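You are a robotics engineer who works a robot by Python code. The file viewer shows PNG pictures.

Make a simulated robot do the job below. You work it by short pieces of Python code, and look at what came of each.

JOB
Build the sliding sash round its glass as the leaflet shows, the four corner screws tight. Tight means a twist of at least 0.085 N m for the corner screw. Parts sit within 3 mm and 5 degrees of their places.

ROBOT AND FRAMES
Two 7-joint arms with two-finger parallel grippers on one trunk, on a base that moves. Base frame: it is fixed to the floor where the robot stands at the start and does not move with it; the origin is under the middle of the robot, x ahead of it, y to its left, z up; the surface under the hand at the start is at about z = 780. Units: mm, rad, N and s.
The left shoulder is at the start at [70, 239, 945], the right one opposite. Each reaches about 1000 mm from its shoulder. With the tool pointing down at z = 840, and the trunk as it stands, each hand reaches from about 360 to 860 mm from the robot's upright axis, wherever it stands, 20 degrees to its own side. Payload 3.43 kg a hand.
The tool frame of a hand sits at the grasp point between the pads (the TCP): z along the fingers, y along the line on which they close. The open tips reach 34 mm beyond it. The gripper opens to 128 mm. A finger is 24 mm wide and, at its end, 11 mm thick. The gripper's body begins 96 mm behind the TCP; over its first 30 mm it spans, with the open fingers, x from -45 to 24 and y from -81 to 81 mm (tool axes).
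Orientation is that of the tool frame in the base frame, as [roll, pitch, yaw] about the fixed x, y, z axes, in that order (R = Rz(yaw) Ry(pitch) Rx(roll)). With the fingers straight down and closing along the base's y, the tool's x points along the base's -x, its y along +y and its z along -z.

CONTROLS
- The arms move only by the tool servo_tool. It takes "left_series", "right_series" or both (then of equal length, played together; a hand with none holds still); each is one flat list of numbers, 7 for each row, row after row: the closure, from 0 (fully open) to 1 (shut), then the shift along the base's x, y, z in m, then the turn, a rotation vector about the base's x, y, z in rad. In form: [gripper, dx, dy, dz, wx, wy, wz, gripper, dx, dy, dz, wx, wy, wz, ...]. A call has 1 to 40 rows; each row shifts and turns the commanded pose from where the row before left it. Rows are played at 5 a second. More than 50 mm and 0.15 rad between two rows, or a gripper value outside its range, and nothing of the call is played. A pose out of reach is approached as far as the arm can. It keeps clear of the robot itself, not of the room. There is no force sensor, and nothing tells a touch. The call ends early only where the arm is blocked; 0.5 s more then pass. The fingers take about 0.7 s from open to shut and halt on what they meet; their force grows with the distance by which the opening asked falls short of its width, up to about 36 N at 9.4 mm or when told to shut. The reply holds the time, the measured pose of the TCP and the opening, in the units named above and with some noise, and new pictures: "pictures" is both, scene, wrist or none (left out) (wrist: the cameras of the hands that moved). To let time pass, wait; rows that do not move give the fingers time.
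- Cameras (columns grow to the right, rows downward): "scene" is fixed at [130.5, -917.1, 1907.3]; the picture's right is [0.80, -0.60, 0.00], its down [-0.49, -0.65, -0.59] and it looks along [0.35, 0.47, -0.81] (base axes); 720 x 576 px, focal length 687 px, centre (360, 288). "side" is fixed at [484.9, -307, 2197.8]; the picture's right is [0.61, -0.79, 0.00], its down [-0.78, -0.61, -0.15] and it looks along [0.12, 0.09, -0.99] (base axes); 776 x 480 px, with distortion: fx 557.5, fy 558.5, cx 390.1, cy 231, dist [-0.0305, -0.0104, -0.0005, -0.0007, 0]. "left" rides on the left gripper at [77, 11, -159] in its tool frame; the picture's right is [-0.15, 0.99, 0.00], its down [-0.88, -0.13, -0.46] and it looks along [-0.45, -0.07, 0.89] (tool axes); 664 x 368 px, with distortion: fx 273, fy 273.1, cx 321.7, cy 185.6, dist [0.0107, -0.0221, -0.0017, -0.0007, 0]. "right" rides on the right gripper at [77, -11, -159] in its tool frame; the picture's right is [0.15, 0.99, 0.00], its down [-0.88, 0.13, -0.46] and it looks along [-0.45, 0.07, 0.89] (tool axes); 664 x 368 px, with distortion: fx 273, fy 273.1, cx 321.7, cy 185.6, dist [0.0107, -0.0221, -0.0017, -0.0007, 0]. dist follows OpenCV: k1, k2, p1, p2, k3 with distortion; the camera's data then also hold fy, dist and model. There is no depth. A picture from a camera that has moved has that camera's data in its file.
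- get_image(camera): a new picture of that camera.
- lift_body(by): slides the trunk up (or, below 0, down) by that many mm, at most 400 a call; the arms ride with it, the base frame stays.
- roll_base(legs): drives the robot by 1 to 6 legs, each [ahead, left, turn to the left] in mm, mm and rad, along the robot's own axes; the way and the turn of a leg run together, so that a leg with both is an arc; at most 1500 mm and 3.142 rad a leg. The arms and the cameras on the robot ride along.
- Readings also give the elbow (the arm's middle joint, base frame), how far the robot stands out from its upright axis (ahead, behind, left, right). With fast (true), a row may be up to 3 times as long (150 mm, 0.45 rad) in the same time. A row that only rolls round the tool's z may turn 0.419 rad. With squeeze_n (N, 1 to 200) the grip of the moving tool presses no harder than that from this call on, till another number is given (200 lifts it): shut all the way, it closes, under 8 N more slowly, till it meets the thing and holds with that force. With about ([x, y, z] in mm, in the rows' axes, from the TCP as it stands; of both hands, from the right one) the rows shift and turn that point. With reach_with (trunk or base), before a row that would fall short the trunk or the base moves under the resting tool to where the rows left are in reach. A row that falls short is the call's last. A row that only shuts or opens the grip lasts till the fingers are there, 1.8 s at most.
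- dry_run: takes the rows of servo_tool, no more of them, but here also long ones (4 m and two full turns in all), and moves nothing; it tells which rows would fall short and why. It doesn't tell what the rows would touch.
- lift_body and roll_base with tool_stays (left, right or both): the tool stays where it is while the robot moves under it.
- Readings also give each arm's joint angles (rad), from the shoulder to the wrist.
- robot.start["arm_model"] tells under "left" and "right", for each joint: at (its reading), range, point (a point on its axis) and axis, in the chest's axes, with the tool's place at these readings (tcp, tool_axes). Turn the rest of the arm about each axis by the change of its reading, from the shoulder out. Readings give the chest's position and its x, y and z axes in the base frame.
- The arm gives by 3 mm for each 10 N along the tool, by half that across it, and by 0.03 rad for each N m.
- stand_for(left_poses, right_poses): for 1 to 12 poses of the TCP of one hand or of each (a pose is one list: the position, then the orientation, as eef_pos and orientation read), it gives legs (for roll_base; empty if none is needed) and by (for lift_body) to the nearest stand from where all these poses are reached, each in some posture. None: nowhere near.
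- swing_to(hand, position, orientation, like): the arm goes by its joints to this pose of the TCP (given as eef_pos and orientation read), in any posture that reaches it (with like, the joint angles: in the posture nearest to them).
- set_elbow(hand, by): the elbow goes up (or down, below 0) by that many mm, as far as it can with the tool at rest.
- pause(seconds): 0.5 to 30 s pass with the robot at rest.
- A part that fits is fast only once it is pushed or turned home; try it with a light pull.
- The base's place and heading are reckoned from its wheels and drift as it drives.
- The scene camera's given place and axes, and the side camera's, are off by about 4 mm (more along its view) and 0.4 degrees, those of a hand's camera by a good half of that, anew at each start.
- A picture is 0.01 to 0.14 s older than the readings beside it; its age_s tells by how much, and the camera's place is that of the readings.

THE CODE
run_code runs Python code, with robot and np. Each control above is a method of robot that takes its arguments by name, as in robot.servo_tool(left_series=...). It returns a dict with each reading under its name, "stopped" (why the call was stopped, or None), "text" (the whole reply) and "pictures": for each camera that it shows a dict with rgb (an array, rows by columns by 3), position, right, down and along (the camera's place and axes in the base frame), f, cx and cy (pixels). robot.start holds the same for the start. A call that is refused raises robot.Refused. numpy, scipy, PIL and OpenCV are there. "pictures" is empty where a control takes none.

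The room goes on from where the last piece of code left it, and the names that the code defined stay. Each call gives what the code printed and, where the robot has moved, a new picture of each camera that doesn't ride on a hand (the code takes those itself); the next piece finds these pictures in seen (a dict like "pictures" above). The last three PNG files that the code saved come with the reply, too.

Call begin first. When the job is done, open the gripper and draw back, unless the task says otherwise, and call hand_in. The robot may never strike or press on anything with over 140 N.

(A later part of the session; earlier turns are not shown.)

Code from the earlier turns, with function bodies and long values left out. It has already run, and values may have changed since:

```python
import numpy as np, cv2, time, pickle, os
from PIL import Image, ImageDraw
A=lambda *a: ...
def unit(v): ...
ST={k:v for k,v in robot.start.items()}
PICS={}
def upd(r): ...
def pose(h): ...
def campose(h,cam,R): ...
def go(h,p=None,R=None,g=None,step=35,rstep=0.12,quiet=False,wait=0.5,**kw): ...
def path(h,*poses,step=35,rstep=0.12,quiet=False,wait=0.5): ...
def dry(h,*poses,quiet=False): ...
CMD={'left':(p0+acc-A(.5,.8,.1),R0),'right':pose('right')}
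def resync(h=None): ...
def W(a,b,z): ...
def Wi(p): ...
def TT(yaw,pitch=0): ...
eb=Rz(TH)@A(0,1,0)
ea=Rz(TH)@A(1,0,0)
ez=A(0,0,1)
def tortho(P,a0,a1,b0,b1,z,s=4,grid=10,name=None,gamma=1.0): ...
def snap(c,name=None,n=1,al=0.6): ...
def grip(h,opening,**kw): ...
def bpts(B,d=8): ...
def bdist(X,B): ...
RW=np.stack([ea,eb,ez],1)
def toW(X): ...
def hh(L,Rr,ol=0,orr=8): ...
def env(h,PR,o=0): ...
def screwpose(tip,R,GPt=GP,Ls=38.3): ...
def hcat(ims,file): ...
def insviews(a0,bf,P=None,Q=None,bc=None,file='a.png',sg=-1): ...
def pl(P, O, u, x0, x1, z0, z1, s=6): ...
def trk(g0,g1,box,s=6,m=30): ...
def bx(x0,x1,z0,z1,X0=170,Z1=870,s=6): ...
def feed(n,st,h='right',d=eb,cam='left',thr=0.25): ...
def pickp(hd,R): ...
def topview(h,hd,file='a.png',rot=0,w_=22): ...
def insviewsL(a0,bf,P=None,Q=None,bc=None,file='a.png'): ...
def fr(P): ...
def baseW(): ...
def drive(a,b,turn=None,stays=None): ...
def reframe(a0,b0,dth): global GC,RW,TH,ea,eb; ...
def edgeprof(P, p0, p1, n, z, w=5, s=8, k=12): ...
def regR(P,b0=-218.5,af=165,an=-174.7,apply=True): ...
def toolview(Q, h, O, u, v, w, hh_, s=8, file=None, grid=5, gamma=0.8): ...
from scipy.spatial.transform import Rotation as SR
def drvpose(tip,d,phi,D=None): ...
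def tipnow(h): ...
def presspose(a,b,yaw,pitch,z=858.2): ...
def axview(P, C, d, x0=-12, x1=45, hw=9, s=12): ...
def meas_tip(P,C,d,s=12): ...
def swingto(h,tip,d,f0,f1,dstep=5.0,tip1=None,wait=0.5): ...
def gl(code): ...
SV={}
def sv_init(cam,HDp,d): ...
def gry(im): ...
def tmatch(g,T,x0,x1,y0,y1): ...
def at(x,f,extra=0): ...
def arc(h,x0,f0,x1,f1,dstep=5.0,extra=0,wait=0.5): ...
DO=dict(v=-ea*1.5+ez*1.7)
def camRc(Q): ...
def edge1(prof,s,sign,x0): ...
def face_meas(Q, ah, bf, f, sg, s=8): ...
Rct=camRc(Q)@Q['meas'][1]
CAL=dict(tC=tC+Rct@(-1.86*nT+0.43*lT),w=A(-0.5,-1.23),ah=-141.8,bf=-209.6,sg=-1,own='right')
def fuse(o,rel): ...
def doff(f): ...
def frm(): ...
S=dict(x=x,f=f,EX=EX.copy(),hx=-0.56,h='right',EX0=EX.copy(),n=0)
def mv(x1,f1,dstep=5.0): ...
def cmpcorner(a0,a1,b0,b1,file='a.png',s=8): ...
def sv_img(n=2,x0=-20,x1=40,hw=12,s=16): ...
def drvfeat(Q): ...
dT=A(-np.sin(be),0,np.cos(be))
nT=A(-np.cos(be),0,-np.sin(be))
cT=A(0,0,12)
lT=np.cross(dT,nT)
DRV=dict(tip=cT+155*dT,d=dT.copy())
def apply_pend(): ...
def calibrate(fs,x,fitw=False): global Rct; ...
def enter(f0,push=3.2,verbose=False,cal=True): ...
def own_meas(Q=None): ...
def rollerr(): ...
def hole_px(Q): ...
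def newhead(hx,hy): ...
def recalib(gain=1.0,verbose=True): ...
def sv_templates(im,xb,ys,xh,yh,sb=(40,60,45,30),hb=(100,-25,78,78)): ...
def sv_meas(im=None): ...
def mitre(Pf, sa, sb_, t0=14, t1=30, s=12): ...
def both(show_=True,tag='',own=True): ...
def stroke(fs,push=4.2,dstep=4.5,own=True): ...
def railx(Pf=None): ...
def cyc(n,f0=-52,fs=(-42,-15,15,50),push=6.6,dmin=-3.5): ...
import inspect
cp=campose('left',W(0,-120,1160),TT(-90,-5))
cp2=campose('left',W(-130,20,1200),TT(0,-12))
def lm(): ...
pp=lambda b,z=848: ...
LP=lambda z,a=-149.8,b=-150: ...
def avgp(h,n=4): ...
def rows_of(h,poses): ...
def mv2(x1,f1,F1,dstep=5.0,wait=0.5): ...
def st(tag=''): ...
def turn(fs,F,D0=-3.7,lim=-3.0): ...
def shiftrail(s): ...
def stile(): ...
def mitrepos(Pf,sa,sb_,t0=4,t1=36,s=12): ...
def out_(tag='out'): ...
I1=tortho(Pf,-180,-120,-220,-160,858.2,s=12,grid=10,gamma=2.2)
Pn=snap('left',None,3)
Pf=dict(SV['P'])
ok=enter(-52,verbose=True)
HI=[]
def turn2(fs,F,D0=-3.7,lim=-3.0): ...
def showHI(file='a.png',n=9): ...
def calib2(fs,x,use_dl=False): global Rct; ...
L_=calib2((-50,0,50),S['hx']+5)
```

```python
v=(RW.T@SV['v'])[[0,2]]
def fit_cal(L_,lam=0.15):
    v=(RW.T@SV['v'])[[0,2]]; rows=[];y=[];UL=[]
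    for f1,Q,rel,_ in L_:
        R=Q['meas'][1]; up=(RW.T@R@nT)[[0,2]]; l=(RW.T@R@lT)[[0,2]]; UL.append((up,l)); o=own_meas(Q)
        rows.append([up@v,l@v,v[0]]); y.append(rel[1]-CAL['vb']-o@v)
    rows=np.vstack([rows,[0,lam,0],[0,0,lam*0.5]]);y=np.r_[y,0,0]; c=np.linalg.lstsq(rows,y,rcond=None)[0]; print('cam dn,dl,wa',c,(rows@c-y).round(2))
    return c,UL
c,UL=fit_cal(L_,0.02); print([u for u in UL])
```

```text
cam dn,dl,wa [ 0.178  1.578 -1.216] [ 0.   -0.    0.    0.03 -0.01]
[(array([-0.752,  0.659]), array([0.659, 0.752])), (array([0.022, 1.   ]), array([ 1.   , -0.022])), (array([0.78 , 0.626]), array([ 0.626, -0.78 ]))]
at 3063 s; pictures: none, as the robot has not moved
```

```python
CAL['tC']=CAL['tC']+Rct@(c[0]*nT+c[1]*lT); CAL['w']=CAL['w']+A(c[2],0)
def fit_cmd(fs,x):
    rows=[];y=[];ax=[]
    for f1 in fs:
        mv(x,f1,dstep=6.8); e,dp,hx,mg=both(True,'cal %d'%f1); R=CMD[S['h']][1]; up=(RW.T@R@nT)[[0,2]]; l=(RW.T@R@lT)[[0,2]]
        rows+=[[1,0,up[0],l[0]],[0,1,up[1],l[1]]]; y+=list(e); ax.append(dp+hx-x)
    rows=np.vstack([rows,0.1*np.eye(4)[2:]]);y=np.r_[y,0,0]; c=np.linalg.lstsq(rows,y,rcond=None)[0]; ax=np.mean(ax); print('cmd a,z,n,l',c,(rows@c-y)[:-2].reshape(-1,2).std(0),'ax',ax)
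    DRV['tip']=DRV['tip']+c[2]*nT+c[3]*lT-DRV['d']*ax; CAL['tC']=CAL['tC']-Rct@DRV['d']*ax; CAL['ax']+=ax
    DO['v']=DO['v']+S['EX']-ea*c[0]-ez*c[1]; S['EX']=np.zeros(3); S['EX0']=np.zeros(3)
fit_cmd((50,0,-50),S['hx']+4)
ok=enter(-14,verbose=True,cal=False); HI=[]
if ok: turn2([-14,-4,4,12,20,28,36,44,50],10); showHI()
```

```text
cal 50 own [-0.2 -0.3] v -0.9 depth 3.84 push -0.1 head -6.88 mitre -0.11  q 0.98 0.97 [150.1  325.98]
cal 0 own [0.4 0.6] v 0.4 depth 4.28 push 0.2 head -6.94 mitre -0.11  q 0.98 0.96 [149.75 324.65]
cal -50 own [0.3 1.5] v 1.1 depth 3.28 push -0.8 head -6.94 mitre -0.1  q 0.99 0.96 [149.91 323.61]
cmd a,z,n,l [-0.759  1.315 -0.927  1.206] [0.062 0.16 ] ax -0.21999999999999975
aim own [-0.4 -0. ] v -0.4 depth 1.59 push 0.1 head -6.94 mitre -0.08  q 1.00 0.96 [149.49 324.69]
21 in -14 (0) dn 2.4 own  v 0.2 depth -3.47 push -0.3 head -6.94 mitre -0.09  q 0.98 0.96 
 f-14 F10 lag -0.99 L-0.1 R2.7 own [ 1.2 -0.9] v 0.2 depth -3.47 push 2.6 head -6.94 mitre -0.12  q 0.98 0.96 [148.9  324.42]
 f-4 F10 lag -1.47 L-0.0 R1.1 own [ 0.7 -1.5] v -0.2 depth -3.66 push 2.6 head -6.75 mitre -0.13  q 0.98 0.95 [148.92 324.48]
 f4 F10 lag -1.23 L-0.1 R1.7 own [ 0.4 -1.2] v -0.1 depth -3.41 push 2.6 head -7.00 mitre -0.14  q 0.98 0.96 [148.78 324.79]
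 f12 F10 lag -1.05 L-0.2 R1.9 own [ 0.4 -0.9] v -0.3 depth -3.66 push 2.4 head -6.88 mitre -0.11  q 0.99 0.95 [148.89 325.48]
 f20 F10 lag -1.48 L-0.3 R2.5 own [ 0.3 -0.7] v -0.1 depth -3.48 push 2.4 head -7.06 mitre -0.13  q 1.00 0.96 [148.93 325.72]
 f28 F10 lag -1.09 L-0.1 R2.5 own [ 0.7 -0.7] v -0.5 depth -3.54 push 2.4 head -7.06 mitre -0.12  q 0.99 0.97 [148.94 325.6 ]
 f36 F10 lag -0.94 L0.4 R1.7 own [ 1.1 -0.7] v -0.2 depth -3.60 push 2.4 head -7.00 mitre -0.13  q 0.99 0.93 [149.32 325.59]
 f44 F10 lag -1.07 L0.4 R3.2 own [ 2.1 -0.2] v -0.3 depth -3.60 push 2.2 head -7.19 mitre -0.14  q 0.99 0.98 [149.54 325.65]
 f50 F10 lag -1.43 L0.3 R1.5 own [ 2.3 -0.4] v -0.1 depth -3.60 push 2.1 head -7.25 mitre -0.12  q 0.98 0.96 [149.73 325.2 ]
at 3094 s; pictures: scene, side, a.png
```

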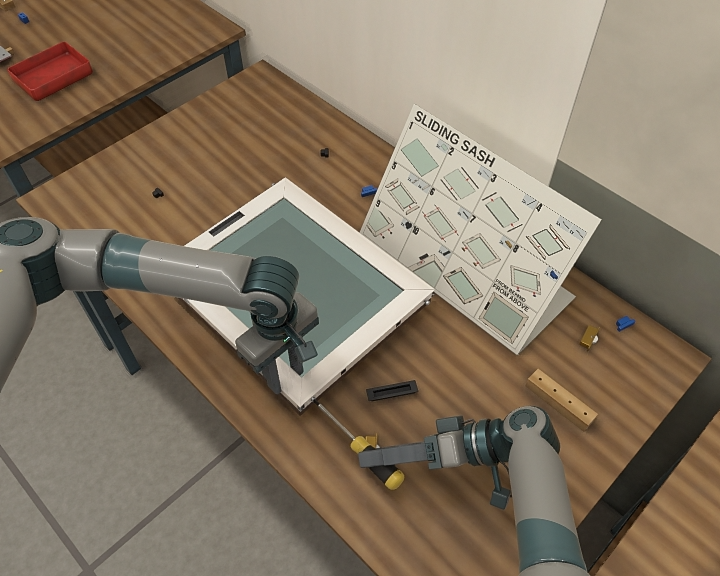

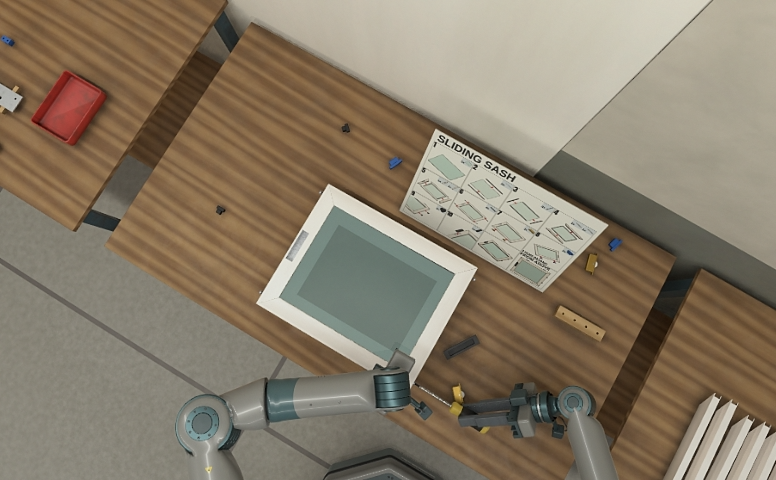

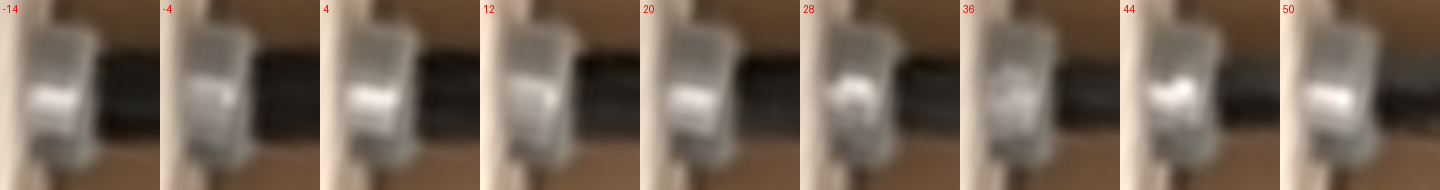

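```python
S['hx']=-7.2; mv2(S['hx']-1.5,S['f'],0); mv2(S['hx']+4,S['f'],0); st('out'); S['n']+=1
Pn=snap('left',None,5); Pf=dict(SV['P']); Pf['rgb']=Pn['rgb']; SV['Pf']=Pf
hcat([tortho(P_,-180,-120,-220,-160,858.2,s=12,grid=10,gamma=2.0) for P_ in (SV['P'],Pf)],'a.png')
print(stile(),mitrepos(Pf,-1,-1),ST['left_opening'],ST['right_opening'])
hcat([tortho(P_,-180,180,-220,-120,858.2,s=3,grid=20,gamma=1.5) for P_ in (SV['P'],Pf)],'b.png')
```

```text
out f50 F0 lag -1.39 L0.5 R0.8 own [0.9 0.3] v -1.4 depth 4.90 push 0.9 head -7.25 mitre -0.13  q 0.97 0.97 [149.39 325.34]
[-168.3  -168.94 -145.65] [(0.64, 0.07), (0.7, 0.04), (-3.14, -0.01)] 39.3 31.0
at 3099 s; pictures: scene, side, a.png, b.png
```

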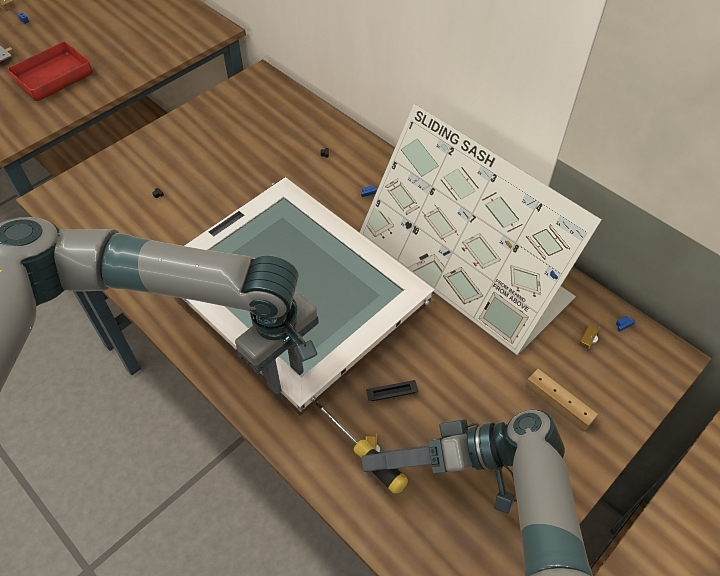

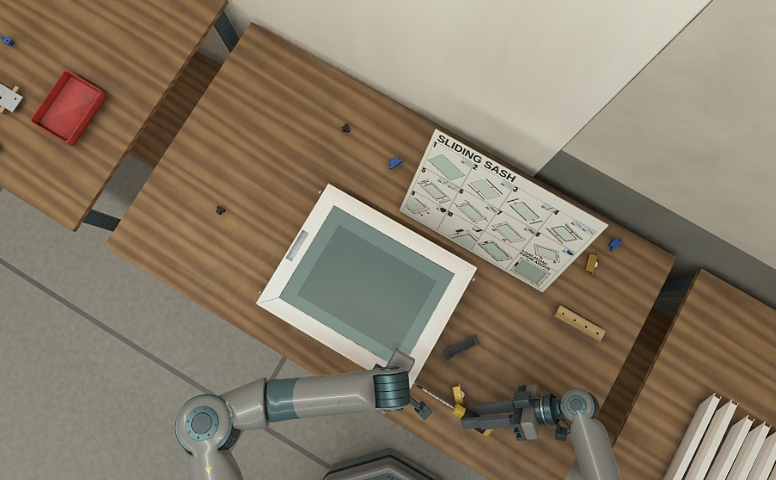

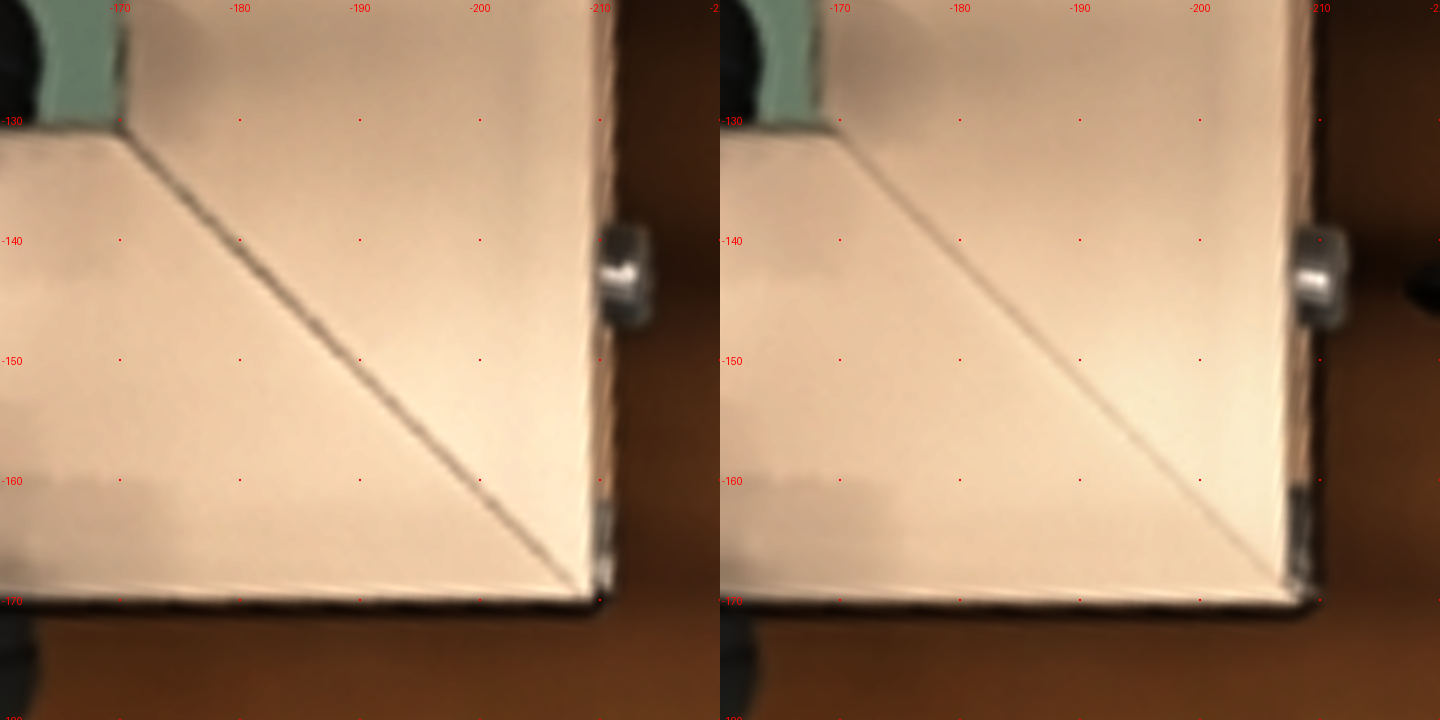

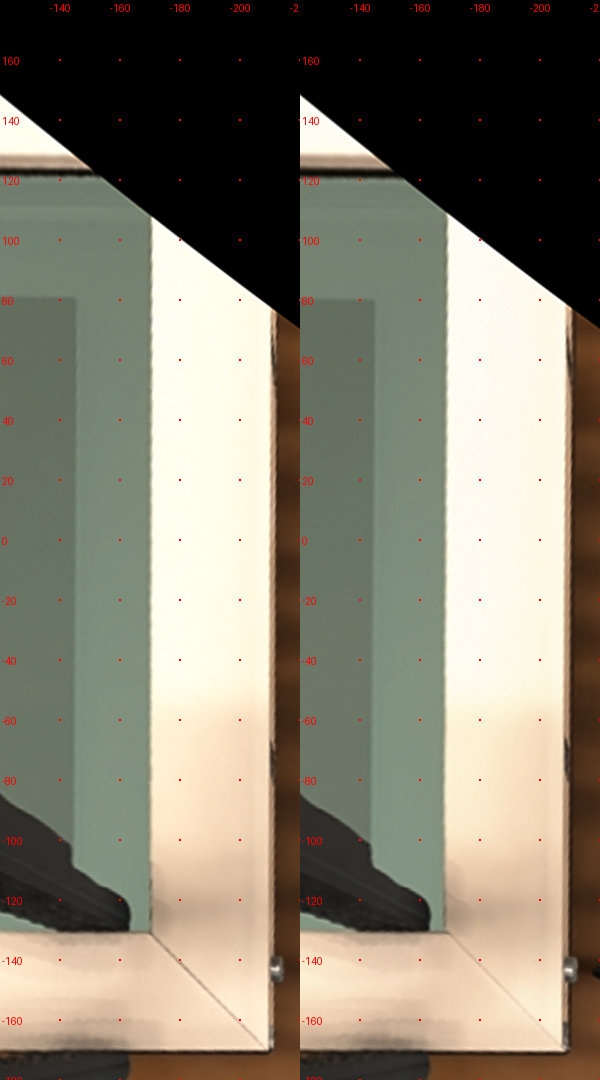

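```python
def enter2(f0,verbose=False,push=3.6):
    hx=S['hx']; S['EX']=S['EX0'].copy(); mv(hx+1.8,f0,dstep=6.8)
    for att in range(3):
        for i in range(5):
            e,dp,hx,gap=both(verbose,'aim')
            if np.hypot(*e)<0.85-0.15*att: break
            S['EX']=S['EX']-0.8*(ea*e[0]+ez*e[1]); mv(S['x']+(0.5 if i%2 else -0.5)+(1.5 if dp<0.5 else 0),f0)
        else: print('aim failed',e); return False
        S['ox']=dp+hx-S['x']
        mv(hx-push-S['ox'],f0); e,dp,hx,gap=both(True,'%d in %d (%d) ox %.1f'%(S['n'],f0,i,S['ox']),own=False); S['hx']=hx
        if dp<-1.5: S['EX0']=0.6*S['EX0']+0.4*S['EX']; return True
        both(True,'   rim?'); mv(hx+1.8,f0)
    return False
def leave(): 
    mv2(S['hx']+1.8,S['f'],0); S['n']+=1
mv(S['hx']+3,50); recalib(0.7); apply_pend()
for k in range(2):
    if not enter2(44): break
    ok=turn([20,-15,-52],6,D0=-3.6); S['hx']=sv_meas(SV['last'])[1][0]; leave()
    if not ok: break
print(stile(),mitrepos(SV['Pf'],-1,-1))
```

```text
recal dn -1.66 total 0.78 ax 0.69 total 5.29 t 3100
22 in 44 (1) ox 0.9 own  v -0.1 depth -2.67 push 1.7 head -7.12 mitre -0.13  q 0.96 0.96 
 f20 F6 lag -1.21 L1.1 R2.7 own [ 1.7 -1.6] v 0.1 depth -2.47 push 2.5 head -7.19 mitre -0.13  q 0.98 0.96 [149.49 324.91]
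tip rises
[-168.29 -169.05 -146.03] [(0.5, 0.07), (0.39, 0.03), (-3.36, -0.01)]
at 3111 s; pictures: scene, side
```

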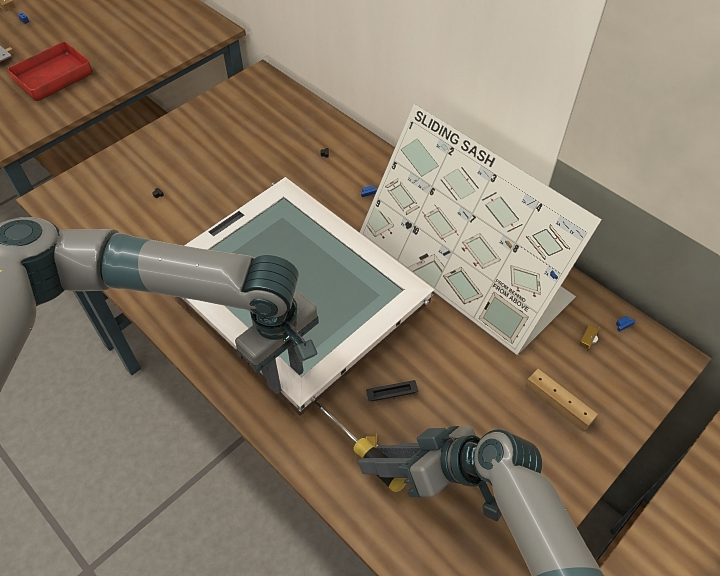

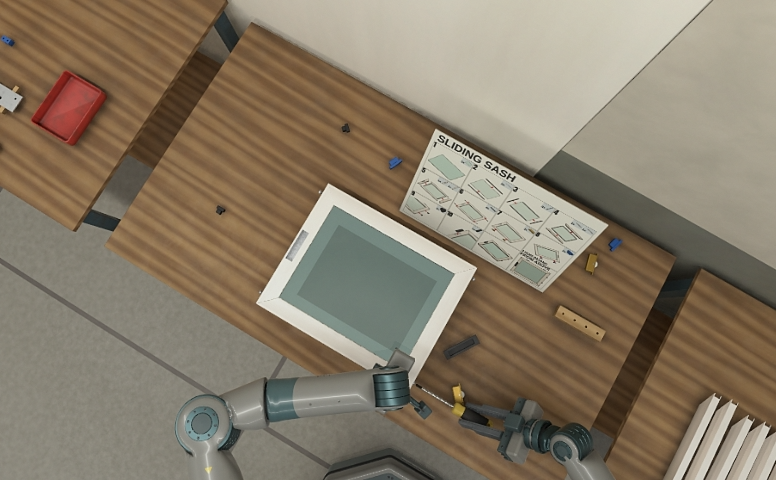

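```python
HI=[]
if enter2(46,verbose=True):
    turn2([46,38,30,22,14,6],11,D0=-3.6-S['ox']*0.5,lim=-1.0); showHI()
```

```text
aim own [ 0.4 -0.3] v -1.0 depth 2.96 push 1.4 head -6.94 mitre -0.1  q 0.97 0.95 [149.63 325.17]
23 in 46 (0) ox 1.4 own  v 0.0 depth -2.92 push 2.2 head -6.81 mitre -0.1  q 0.97 0.96 
 f46 F11 lag -1.24 L3.3 R1.8 own [ 2.4 -0.4] v 0.0 depth -3.60 push 3.3 head -6.75 mitre -0.08  q 0.96 0.96 [150.   324.98]
 f38 F11 lag -1.38 L3.3 R1.6 own [ 2.3 -0.7] v -0.3 depth -3.66 push 3.3 head -6.69 mitre -0.09  q 0.95 0.97 [149.78 325.18]
 f30 F11 lag -1.42 L2.9 R2.6 own [ 1.3 -1.1] v -0.1 depth -3.54 push 3.4 head -6.75 mitre -0.07  q 0.97 0.96 [149.31 325.07]
 f22 F11 lag -1.23 L2.9 R3.2 own [ 1.2 -1. ] v 0.0 depth -3.47 push 3.3 head -6.88 mitre -0.09  q 0.97 0.95 [148.97 325.17]
 f14 F11 lag -1.24 L2.9 R1.8 own [ 0.8 -1.5] v -0.1 depth -3.53 push 3.3 head -6.88 mitre -0.1  q 0.98 0.95 [148.82 325.12]
 f6 F11 lag -1.37 L2.1 R2.8 own [ 0.8 -0.9] v -0.1 depth -3.66 push 3.3 head -6.69 mitre -0.06  q 0.98 0.93 [148.62 324.83]
at 3133 s; pictures: scene, side, a.png
```

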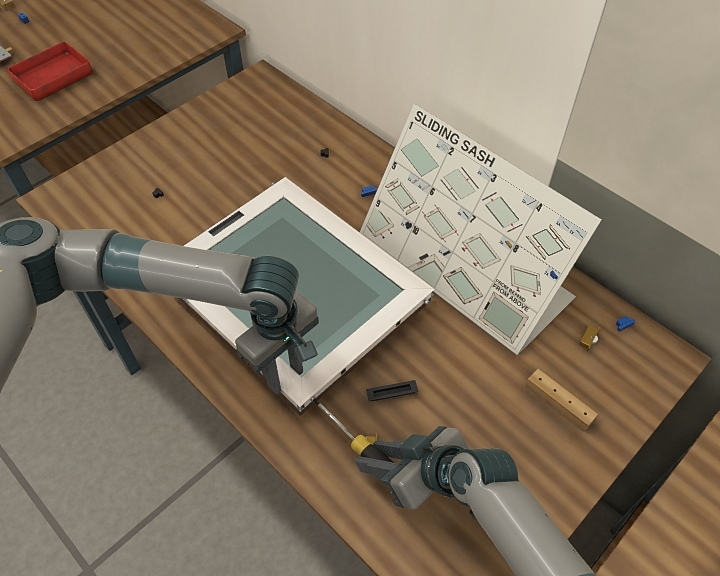

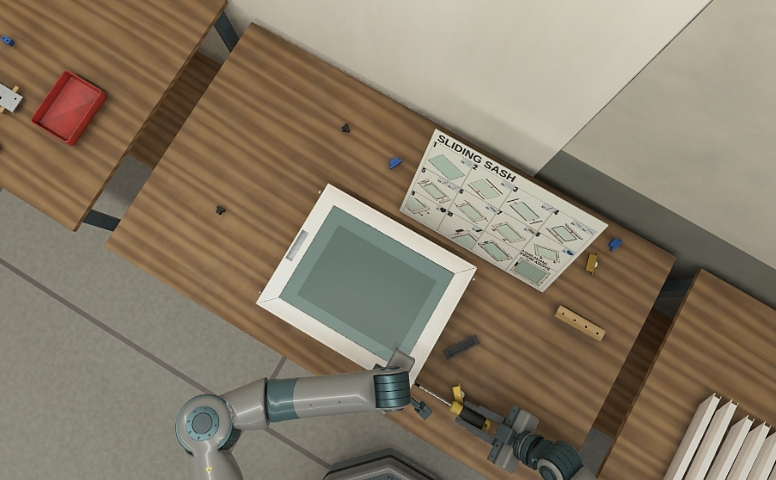

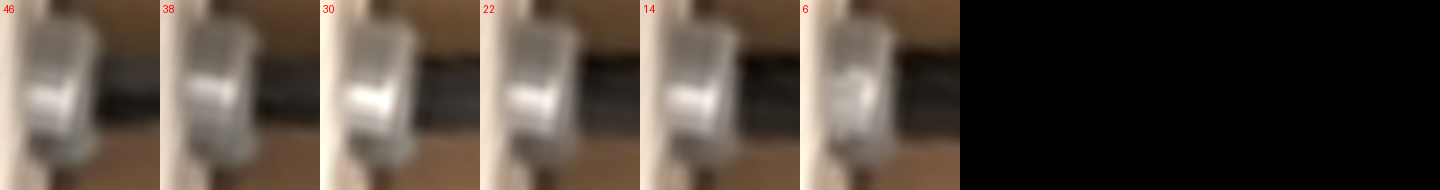

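```python
def turn3(fs,F,D0=-3.6,lim=-2.6,rec=True):
    # left hand stays still: both arms give, 2.6 N/mm in series
    for f in fs:
        mv(S['hx']+D0-S['ox']-F/2.6,f,dstep=4.5); e,dp,hx,mg=st()
        x=int((hx+20)*16); HI.append((f,SV['last'][120:310,max(0,x-100):max(0,x-100)+160].copy()))
        if dp>lim: print('tip rises'); return False
    S['hx']=hx; return True
turn2([-10,-30,-52],11,D0=-3.6-S['ox']*0.5,lim=-1.0); S['hx']=sv_meas(SV['last'])[1][0]
mv2(S['hx']+1.8,S['f'],4); S['n']+=1; st('out')
for k in range(2):
    if not enter2(46): break
    ok=turn3([30,0,-30,-52],8); mv(S['hx']+1.8-S['ox'],S['f']); S['n']+=1
    if not ok: break
st('out'); print(stile(),mitrepos(SV['Pf'],-1,-1)); showHI()
```

```text
f-10 F11 lag -1.26 L1.9 R1.6 own [ 1.2 -1.3] v 0.1 depth -3.41 push 3.4 head -6.88 mitre -0.09  q 0.98 0.98 [148.03 324.51]
 f-30 F11 lag -1.42 L1.7 R3.3 own [ 0.6 -0.8] v 0.1 depth -3.66 push 3.3 head -6.69 mitre -0.08  q 0.98 0.93 [148.2  323.49]
 f-52 F11 lag -1.40 L1.3 R1.6 own [0.6 0. ] v 0.4 depth -3.47 push 3.3 head -6.88 mitre -0.02  q 0.99 0.95 [148.78 323.12]
out f-52 F4 lag -1.31 L0.7 R0.6 own [ 0.7 -0.4] v 0.9 depth 1.34 push -0.3 head -6.75 mitre -0.08  q 0.97 0.96 [148.75 323.1 ]
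24 in 46 (1) ox 0.1 own  v -0.3 depth -2.60 push 1.0 head -6.81 mitre -0.09  q 0.99 0.97 
 f30 F4 lag -1.20 L2.5 R0.3 own [-0.7 -1.3] v -0.2 depth -3.60 push 3.2 head -6.81 mitre -0.09  q 0.99 0.96 [147.47 326.05]
 f0 F4 lag -1.00 L2.4 R1.6 own [ 0.4 -0.9] v -0.1 depth -3.54 push 3.2 head -6.81 mitre 0.0  q 0.99 0.98 [147.13 324.79]
 f-30 F4 lag -1.23 L2.5 R2.2 own [ 1.3 -0.3] v 0.1 depth -3.61 push 3.4 head -6.62 mitre 0.04  q 0.98 0.92 [147.23 323.58]
 f-52 F4 lag -1.40 L2.5 R1.4 own [1.1 0.1] v 0.1 depth -3.73 push 3.3 head -6.56 mitre -0.07  q 0.99 0.96 [147.64 323.27]
25 in 46 (0) ox -1.0 own  v -1.0 depth -2.10 push 0.5 head -6.56 mitre -0.08  q 0.96 0.97 
 f30 F4 lag -1.18 L1.0 R-0.2 own [ 1.  -0.5] v -0.1 depth -3.73 push 2.0 head -6.56 mitre -0.1  q 0.98 0.97 [147.08 325.82]
 f0 F4 lag -1.21 L1.4 R-0.9 own [ 1.1 -0.9] v -0.3 depth -3.66 push 2.2 head -6.44 mitre -0.05  q 0.98 0.97 [146.67 324.58]
 f-30 F4 lag -1.17 L1.5 R0.3 own [ 1.5 -0.6] v 0.2 depth -3.60 push 2.4 head -6.25 mitre 0.04  q 0.99 0.93 [146.66 323.63]
 f-52 F4 lag -1.26 L1.4 R0.4 own [1.5 0.1] v 0.1 depth -3.54 push 2.4 head -6.31 mitre -0.06  q 0.99 0.95 [147.03 323.19]
out f-52 F4 lag -1.46 L1.0 R-1.5 own [ 0.  -0.4] v -1.0 depth 1.96 push -0.7 head -6.19 mitre 0.0  q 0.98 0.97 [147.05 323.16]
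[-169.   -168.96 -145.3 ] [(0.53, 0.15), (0.65, 0.16), (0.89, 0.17)]
at 3178 s; pictures: scene, side, a.png
```

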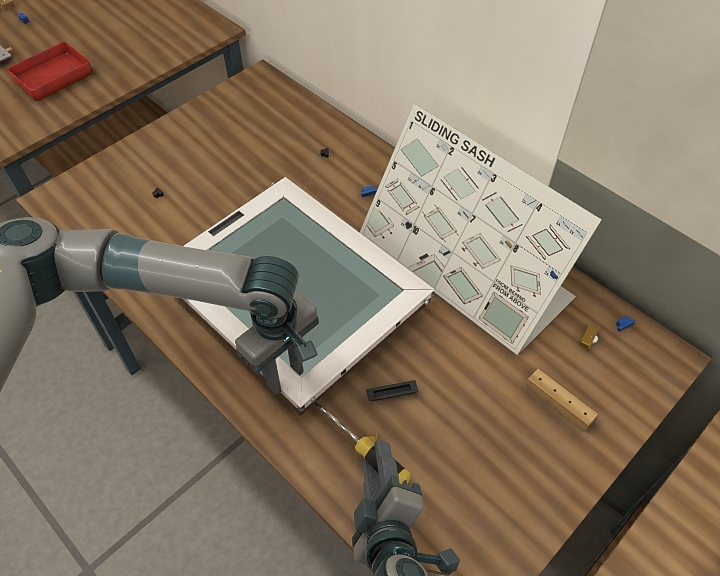

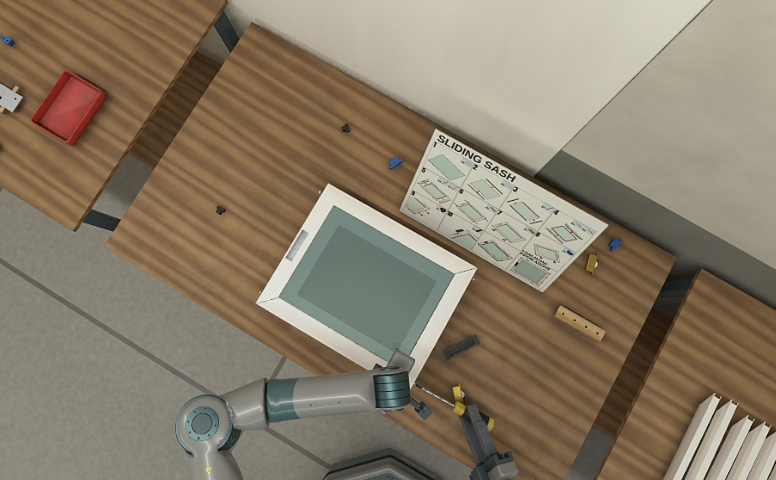

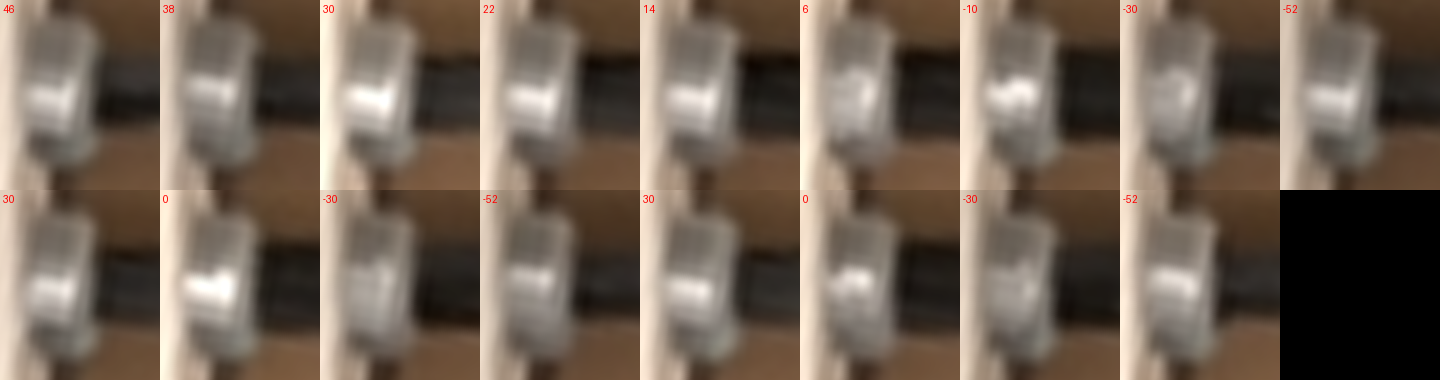

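```python
if enter2(46):
    ok=turn3([30,-10,-52],8); mv(S['hx']+2-S['ox'],S['f']); S['n']+=1
st('out'); print(stile(),mitrepos(SV['Pf'],-1,-1))
mv(12,0,dstep=6.8); path('right',at(40,0,S['EX']),quiet=True); S['x']=40
mv2(40,0,0); grip('left',52)
p,R=CMD['left']; go('left',p+A(0,0,45),R,quiet=True); grip('left',0)
path('left',(W(-80,-170,1000),TT(0)),cp,quiet=True); P=snap('left',None,3); PICS['ov5']=P
I1=tortho(P,-200,200,-240,-20,858.2,s=2.5,grid=20,gamma=1.3)
path('left',cp2,quiet=True); P=snap('left',None,3); PICS['ov6']=P
tortho(P,-200,80,-240,240,858.2,s=2.5,grid=20,name='b.png',gamma=1.3); I1.save('a.png')
```

```text
26 in 46 (0) ox -1.1 own  v -0.6 depth -3.66 push -1.1 head -6.19 mitre -0.01  q 0.99 0.97 
 f30 F4 lag -1.10 L2.5 R-0.7 own [ 1.5 -0.3] v -0.1 depth -3.60 push 2.0 head -6.19 mitre 0.02  q 0.98 0.97 [146.57 325.69]
 f-10 F4 lag -1.46 L2.9 R-1.5 own [ 1.6 -0.4] v 0.3 depth -3.60 push 2.1 head -6.06 mitre 0.15  q 0.98 0.95 [145.8  324.64]
 f-52 F4 lag -1.24 L2.3 R0.6 own [1.5 0.4] v 0.1 depth -3.10 push 2.3 head -6.38 mitre -0.06  q 0.97 0.91 [146.43 323.19]
out f-52 F4 lag -1.30 L1.6 R-0.9 own [-0.3 -0.8] v -1.7 depth 1.90 push -0.6 head -5.75 mitre 0.03  q 0.99 0.97 [146.4  323.28]
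[-169.25 -169.   -145.57] [(0.58, 0.17), (0.61, 0.2), (0.84, 0.22)]
left opening 51.5
left opening 0.0
at 3213 s; pictures: scene, side, b.png, a.png
```

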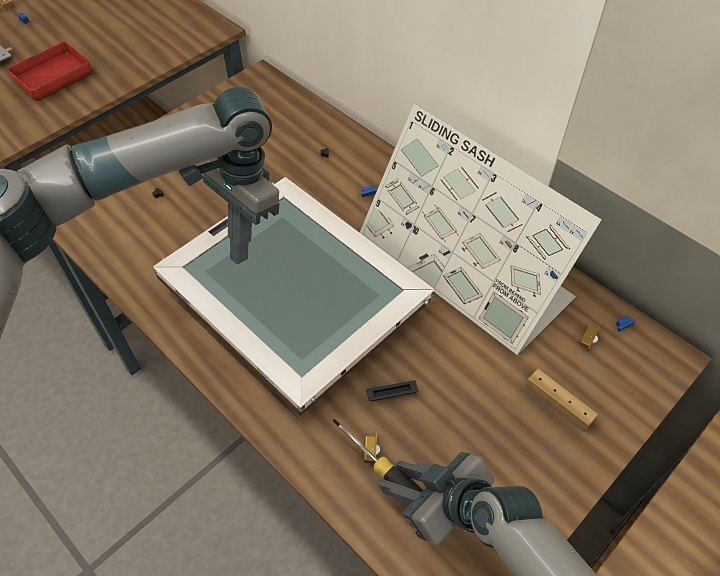

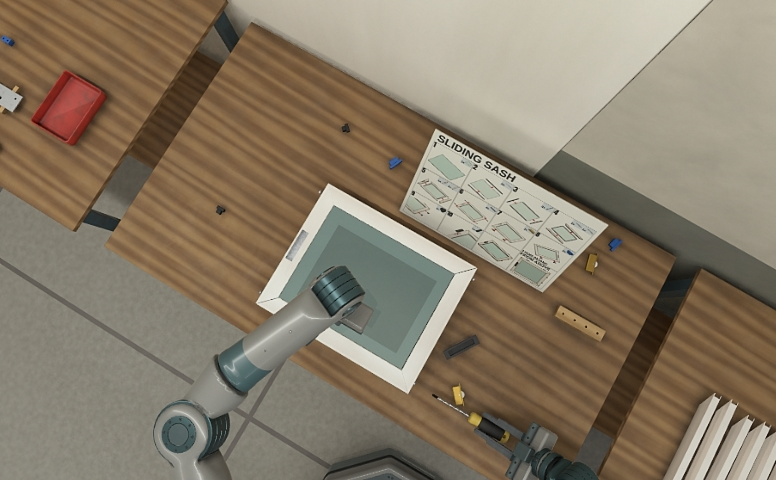

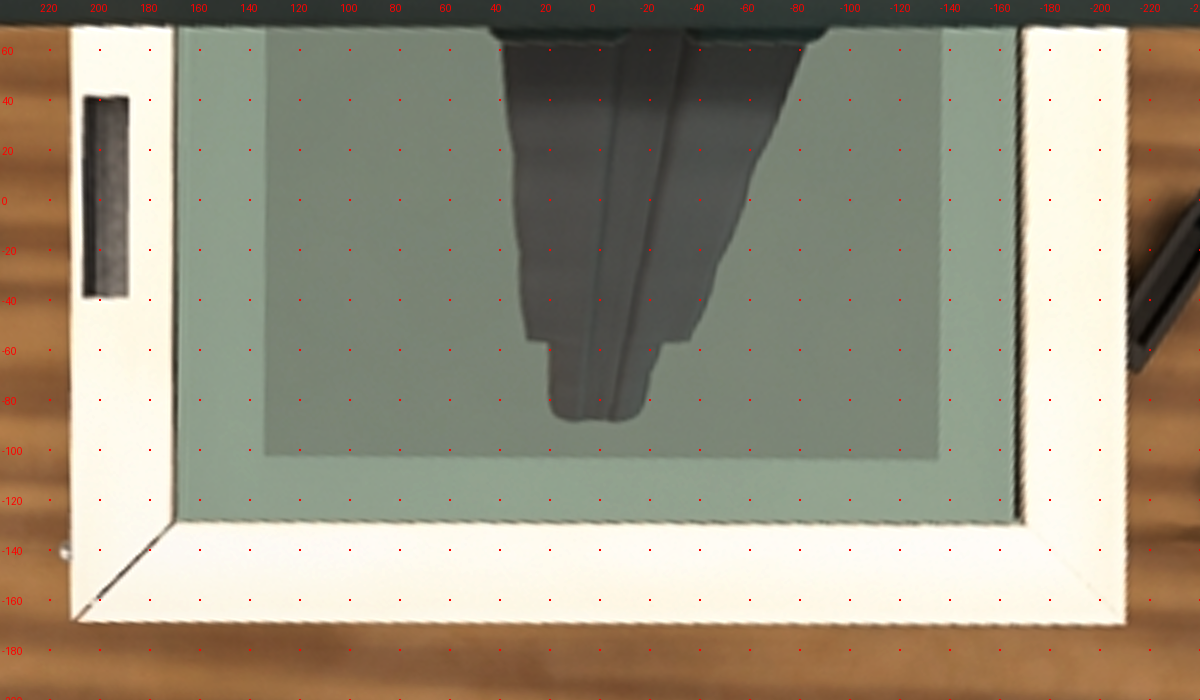

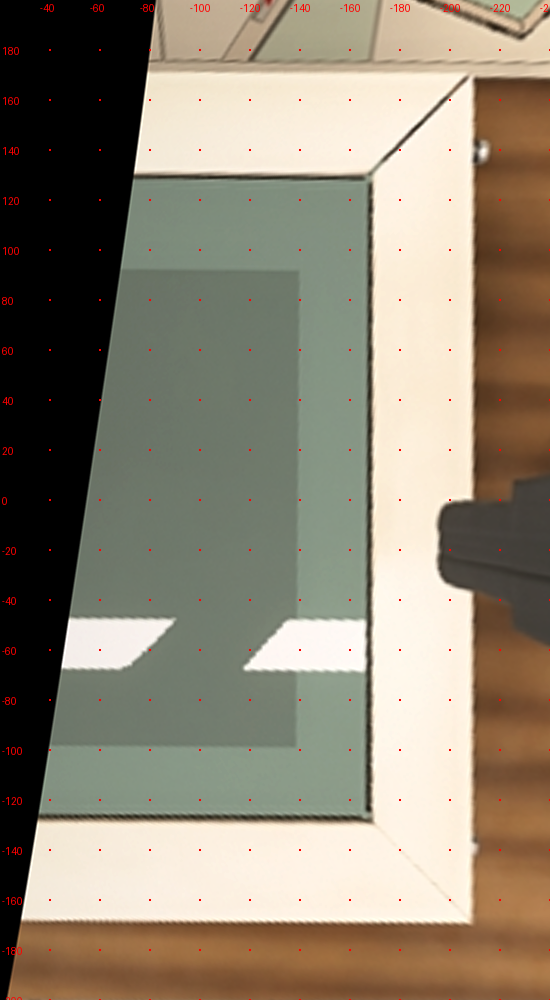

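```python
rp_=at(40,50,S['EX']); lc=campose('left',W(-295,-345,1035),TT(0,30)); print(Wi(lc[0]),hh(lc,rp_,0,32),hh(lc,CMD['right'],0,32),env('left',lc))
mv(40,50,dstep=6.8)
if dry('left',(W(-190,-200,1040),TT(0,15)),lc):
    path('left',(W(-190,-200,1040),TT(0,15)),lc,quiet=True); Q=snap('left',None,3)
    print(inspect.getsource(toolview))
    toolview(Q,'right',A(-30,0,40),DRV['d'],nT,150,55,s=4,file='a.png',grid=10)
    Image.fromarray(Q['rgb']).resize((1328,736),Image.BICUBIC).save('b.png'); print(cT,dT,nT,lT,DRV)
```

```text
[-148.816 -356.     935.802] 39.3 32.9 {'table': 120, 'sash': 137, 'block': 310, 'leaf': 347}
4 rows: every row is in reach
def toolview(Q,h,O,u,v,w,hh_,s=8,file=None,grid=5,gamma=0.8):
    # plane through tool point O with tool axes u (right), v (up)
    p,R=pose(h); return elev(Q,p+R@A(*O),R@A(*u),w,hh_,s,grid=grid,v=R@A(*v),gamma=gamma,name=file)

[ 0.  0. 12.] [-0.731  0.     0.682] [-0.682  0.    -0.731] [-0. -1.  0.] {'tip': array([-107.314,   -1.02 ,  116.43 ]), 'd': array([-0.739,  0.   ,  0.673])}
at 3220 s; pictures: scene, side, a.png, b.png
```

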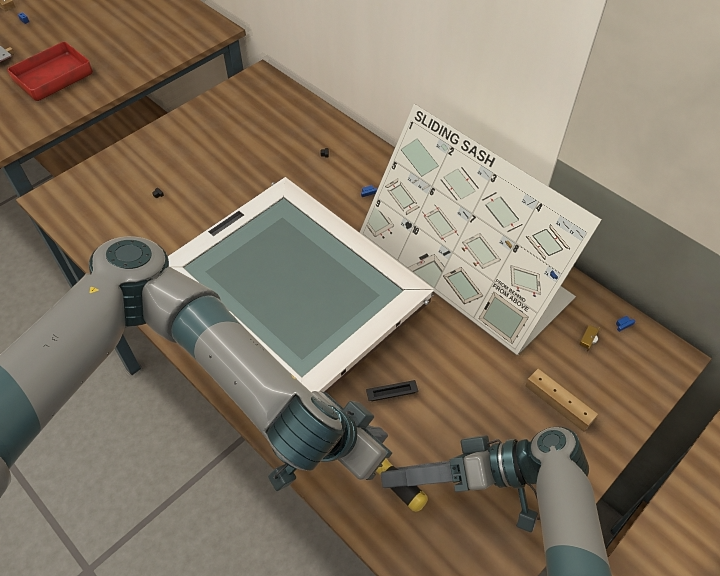

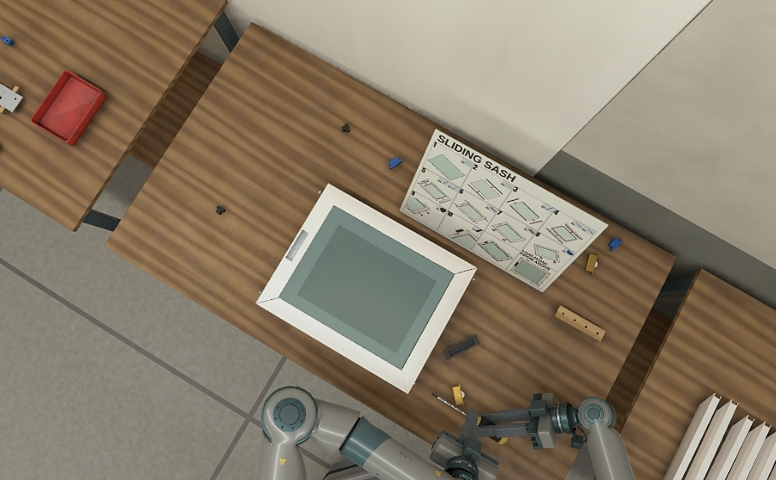

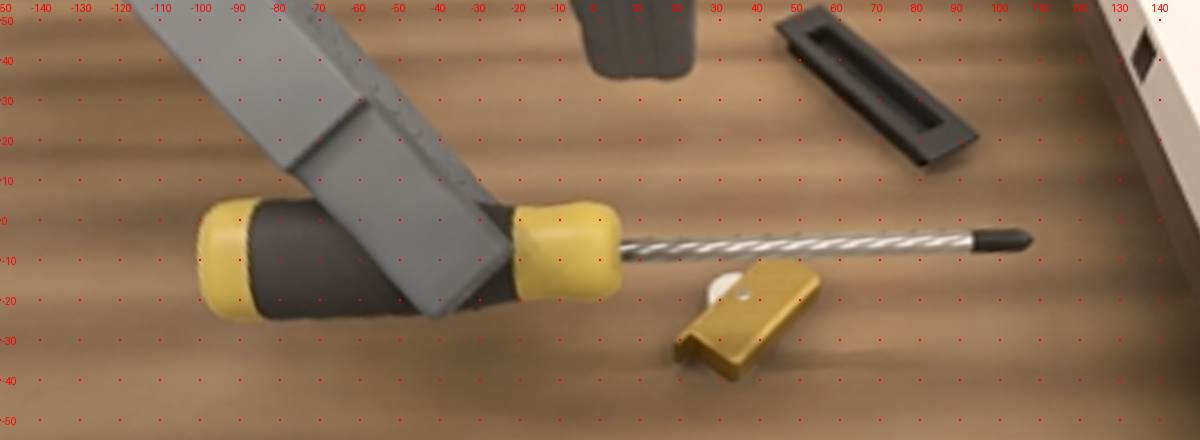

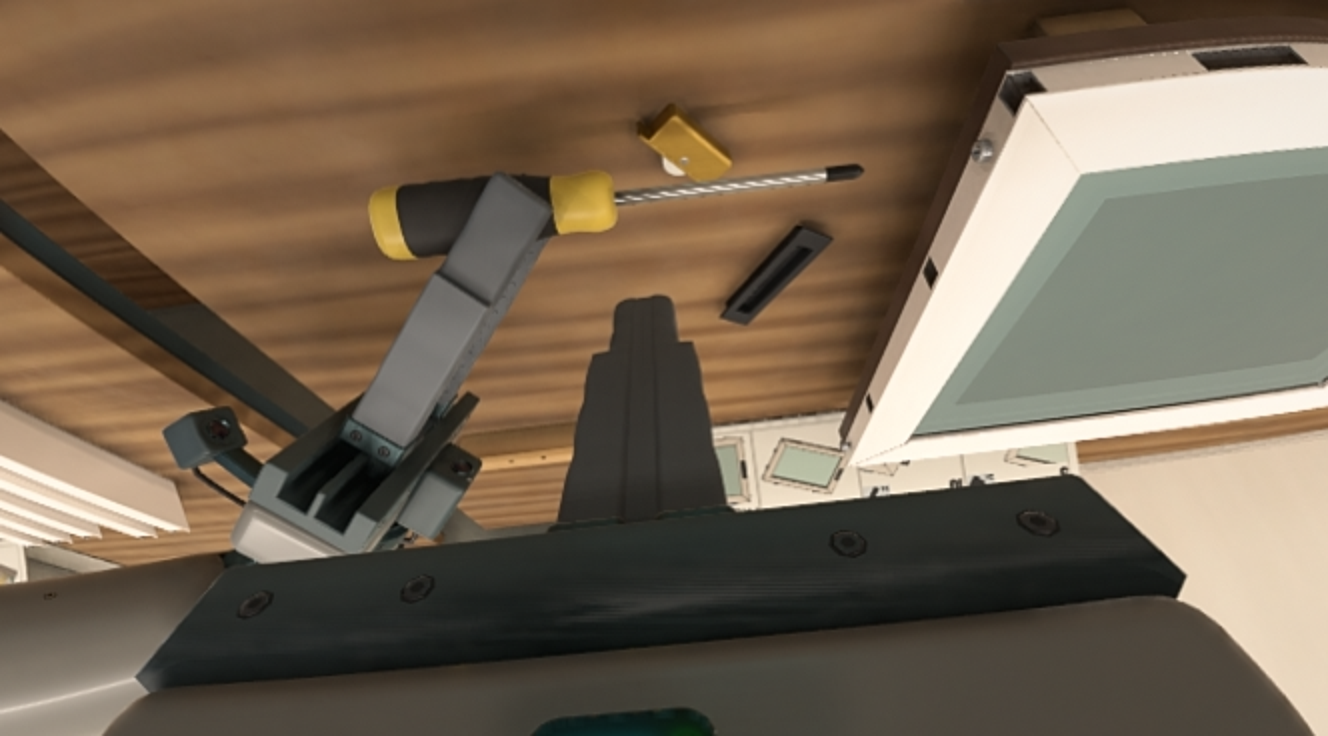

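```python
DRV['d']=unit(DRV['d']+0.026*nT)
path('left',(W(-190,-200,1040),TT(0,15)),(W(-150,-100,1040),TT(0,0)),quiet=True)
mv(40,0,dstep=6.8)
HDf=W(141.8,-219,849); d_=eb.copy()
LPf=(W(149.8,-150,888),TT(90))
print('left',env('left',LPf,52))
for f in (-65,-52,0,35,50):
    pr=drvpose(HDf+d_*8,d_,f); print(f,Wi(pr[0]).round(),env('right',pr,32),hh(LPf,pr,52,32))
def p6(PR): return [float(v) for v in list(PR[0])+list(SR.from_matrix(PR[1]).as_euler('xyz'))]
r=robot.stand_for(left_poses=[p6(LPf)],right_poses=[p6(drvpose(HDf+d_*x,d_,f)) for f in (-55,0,50) for x in (8,-40)]); print(r['text'] if isinstance(r,dict) and 'text' in r else r)
print(baseW(),ST['stands out'],ST['chest position'],ST['trunk travel left (down, up)'])
```

```text
left {'table': 74, 'sash': 0, 'block': 272, 'leaf': 53}
-65 [ 125. -368.  856.] {'table': 26, 'sash': 125, 'block': 73, 'leaf': 70} 158.3
-52 [ 127. -368.  859.] {'table': 37, 'sash': 125, 'block': 75, 'leaf': 70} 148.6
0 [ 141. -368.  867.] {'table': 53, 'sash': 125, 'block': 65, 'leaf': 58} 153.8
35 [ 151. -368.  864.] {'table': 41, 'sash': 125, 'block': 44, 'leaf': 1} 146.0
50 [ 155. -368.  861.] {'table': 39, 'sash': 125, 'block': 28, 'leaf': -25} 147.8
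legs: [[375.0, 150.0, 0.0]]
by: -100.0
[-731.5 -441.2   -0.1] [658.0, 299.0, 654.0, 498.0] [-167.7, -753.3, 1241.6] [-723.0, 217.0]
at 3226 s; pictures: scene, side
```

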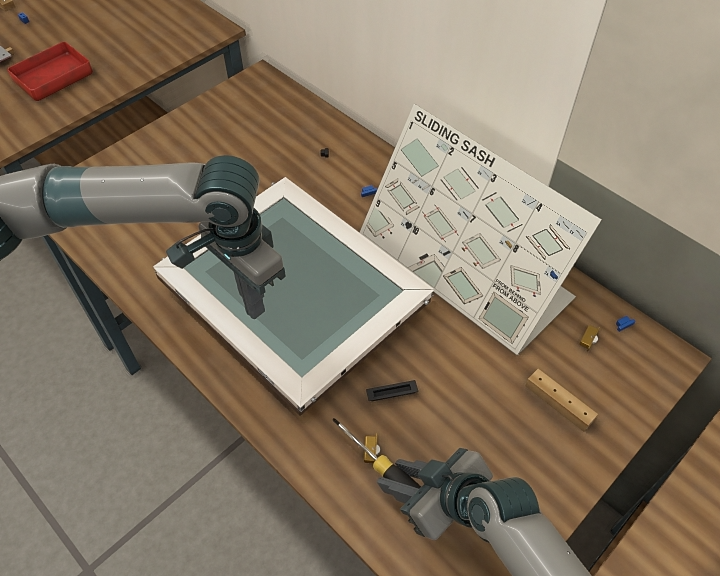

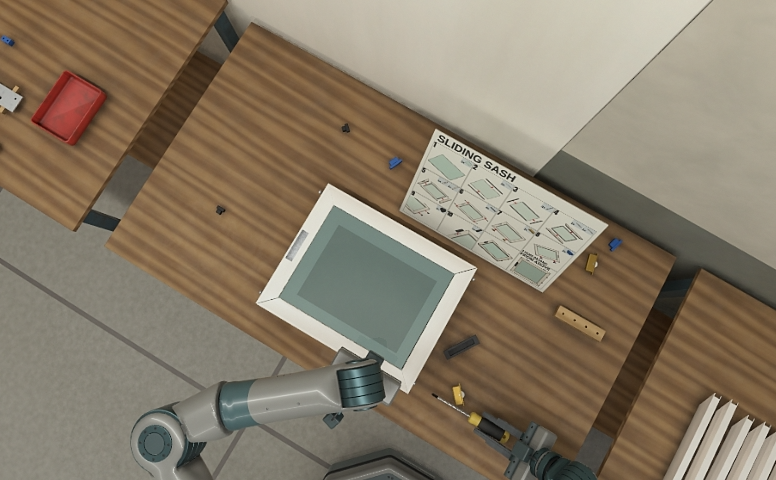

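```python
go('right',CMD['right'][0]+A(0,0,90),CMD['right'][1],quiet=True)
go('left',CMD['left'][0]+A(0,0,60),CMD['left'][1],quiet=True)
drive(-530,-425)
r=upd(robot.lift_body(by=-70)); resync(); print(ST['chest position'],Wi(ST['right_elbow']),Wi(ST['left_elbow']),Wi(pose('right')[0]),Wi(pose('left')[0]))
path('left',cp,quiet=True); P=snap('left',None,3); PICS['ov7']=P
regR(P,b0=-209.6,af=171,an=-169.3,apply=False); regR(PICS['ov5'],b0=-209.6,af=171,an=-169.3,apply=False)
tortho(P,-200,200,-240,-20,858.2,s=2.5,grid=20,gamma=1.3,name='a.png')
```

```text
drive None [-532.1 -423.1   -0.2] L [  55.  -82. 1101.] R [  64. -400.  957.]
[31.9, -711.4, 1171.7] [ -77.686 -855.945 1128.7  ] [-183.737  144.75  1182.8  ] [  63.386 -399.408  885.2  ] [  54.916  -81.835 1030.4  ]
right [  -0.002 -210.81 ] 0.02506398053061077 far [ -0.001 171.618] 171.8385047039104 near [   0.008 -167.78 ] -168.97094869896145
1.662884396798018 -1.2125357427966605 -0.08997914605641809
right [  -0.002 -209.072] 0.01630624290236509 far [  0.001 171.393] 171.20634240296707 near [   0.005 -167.975] -168.76745079237878
1.4699110892584204 0.526318588881594 -0.09720897887905203
at 3239 s; pictures: scene, side, a.png
```

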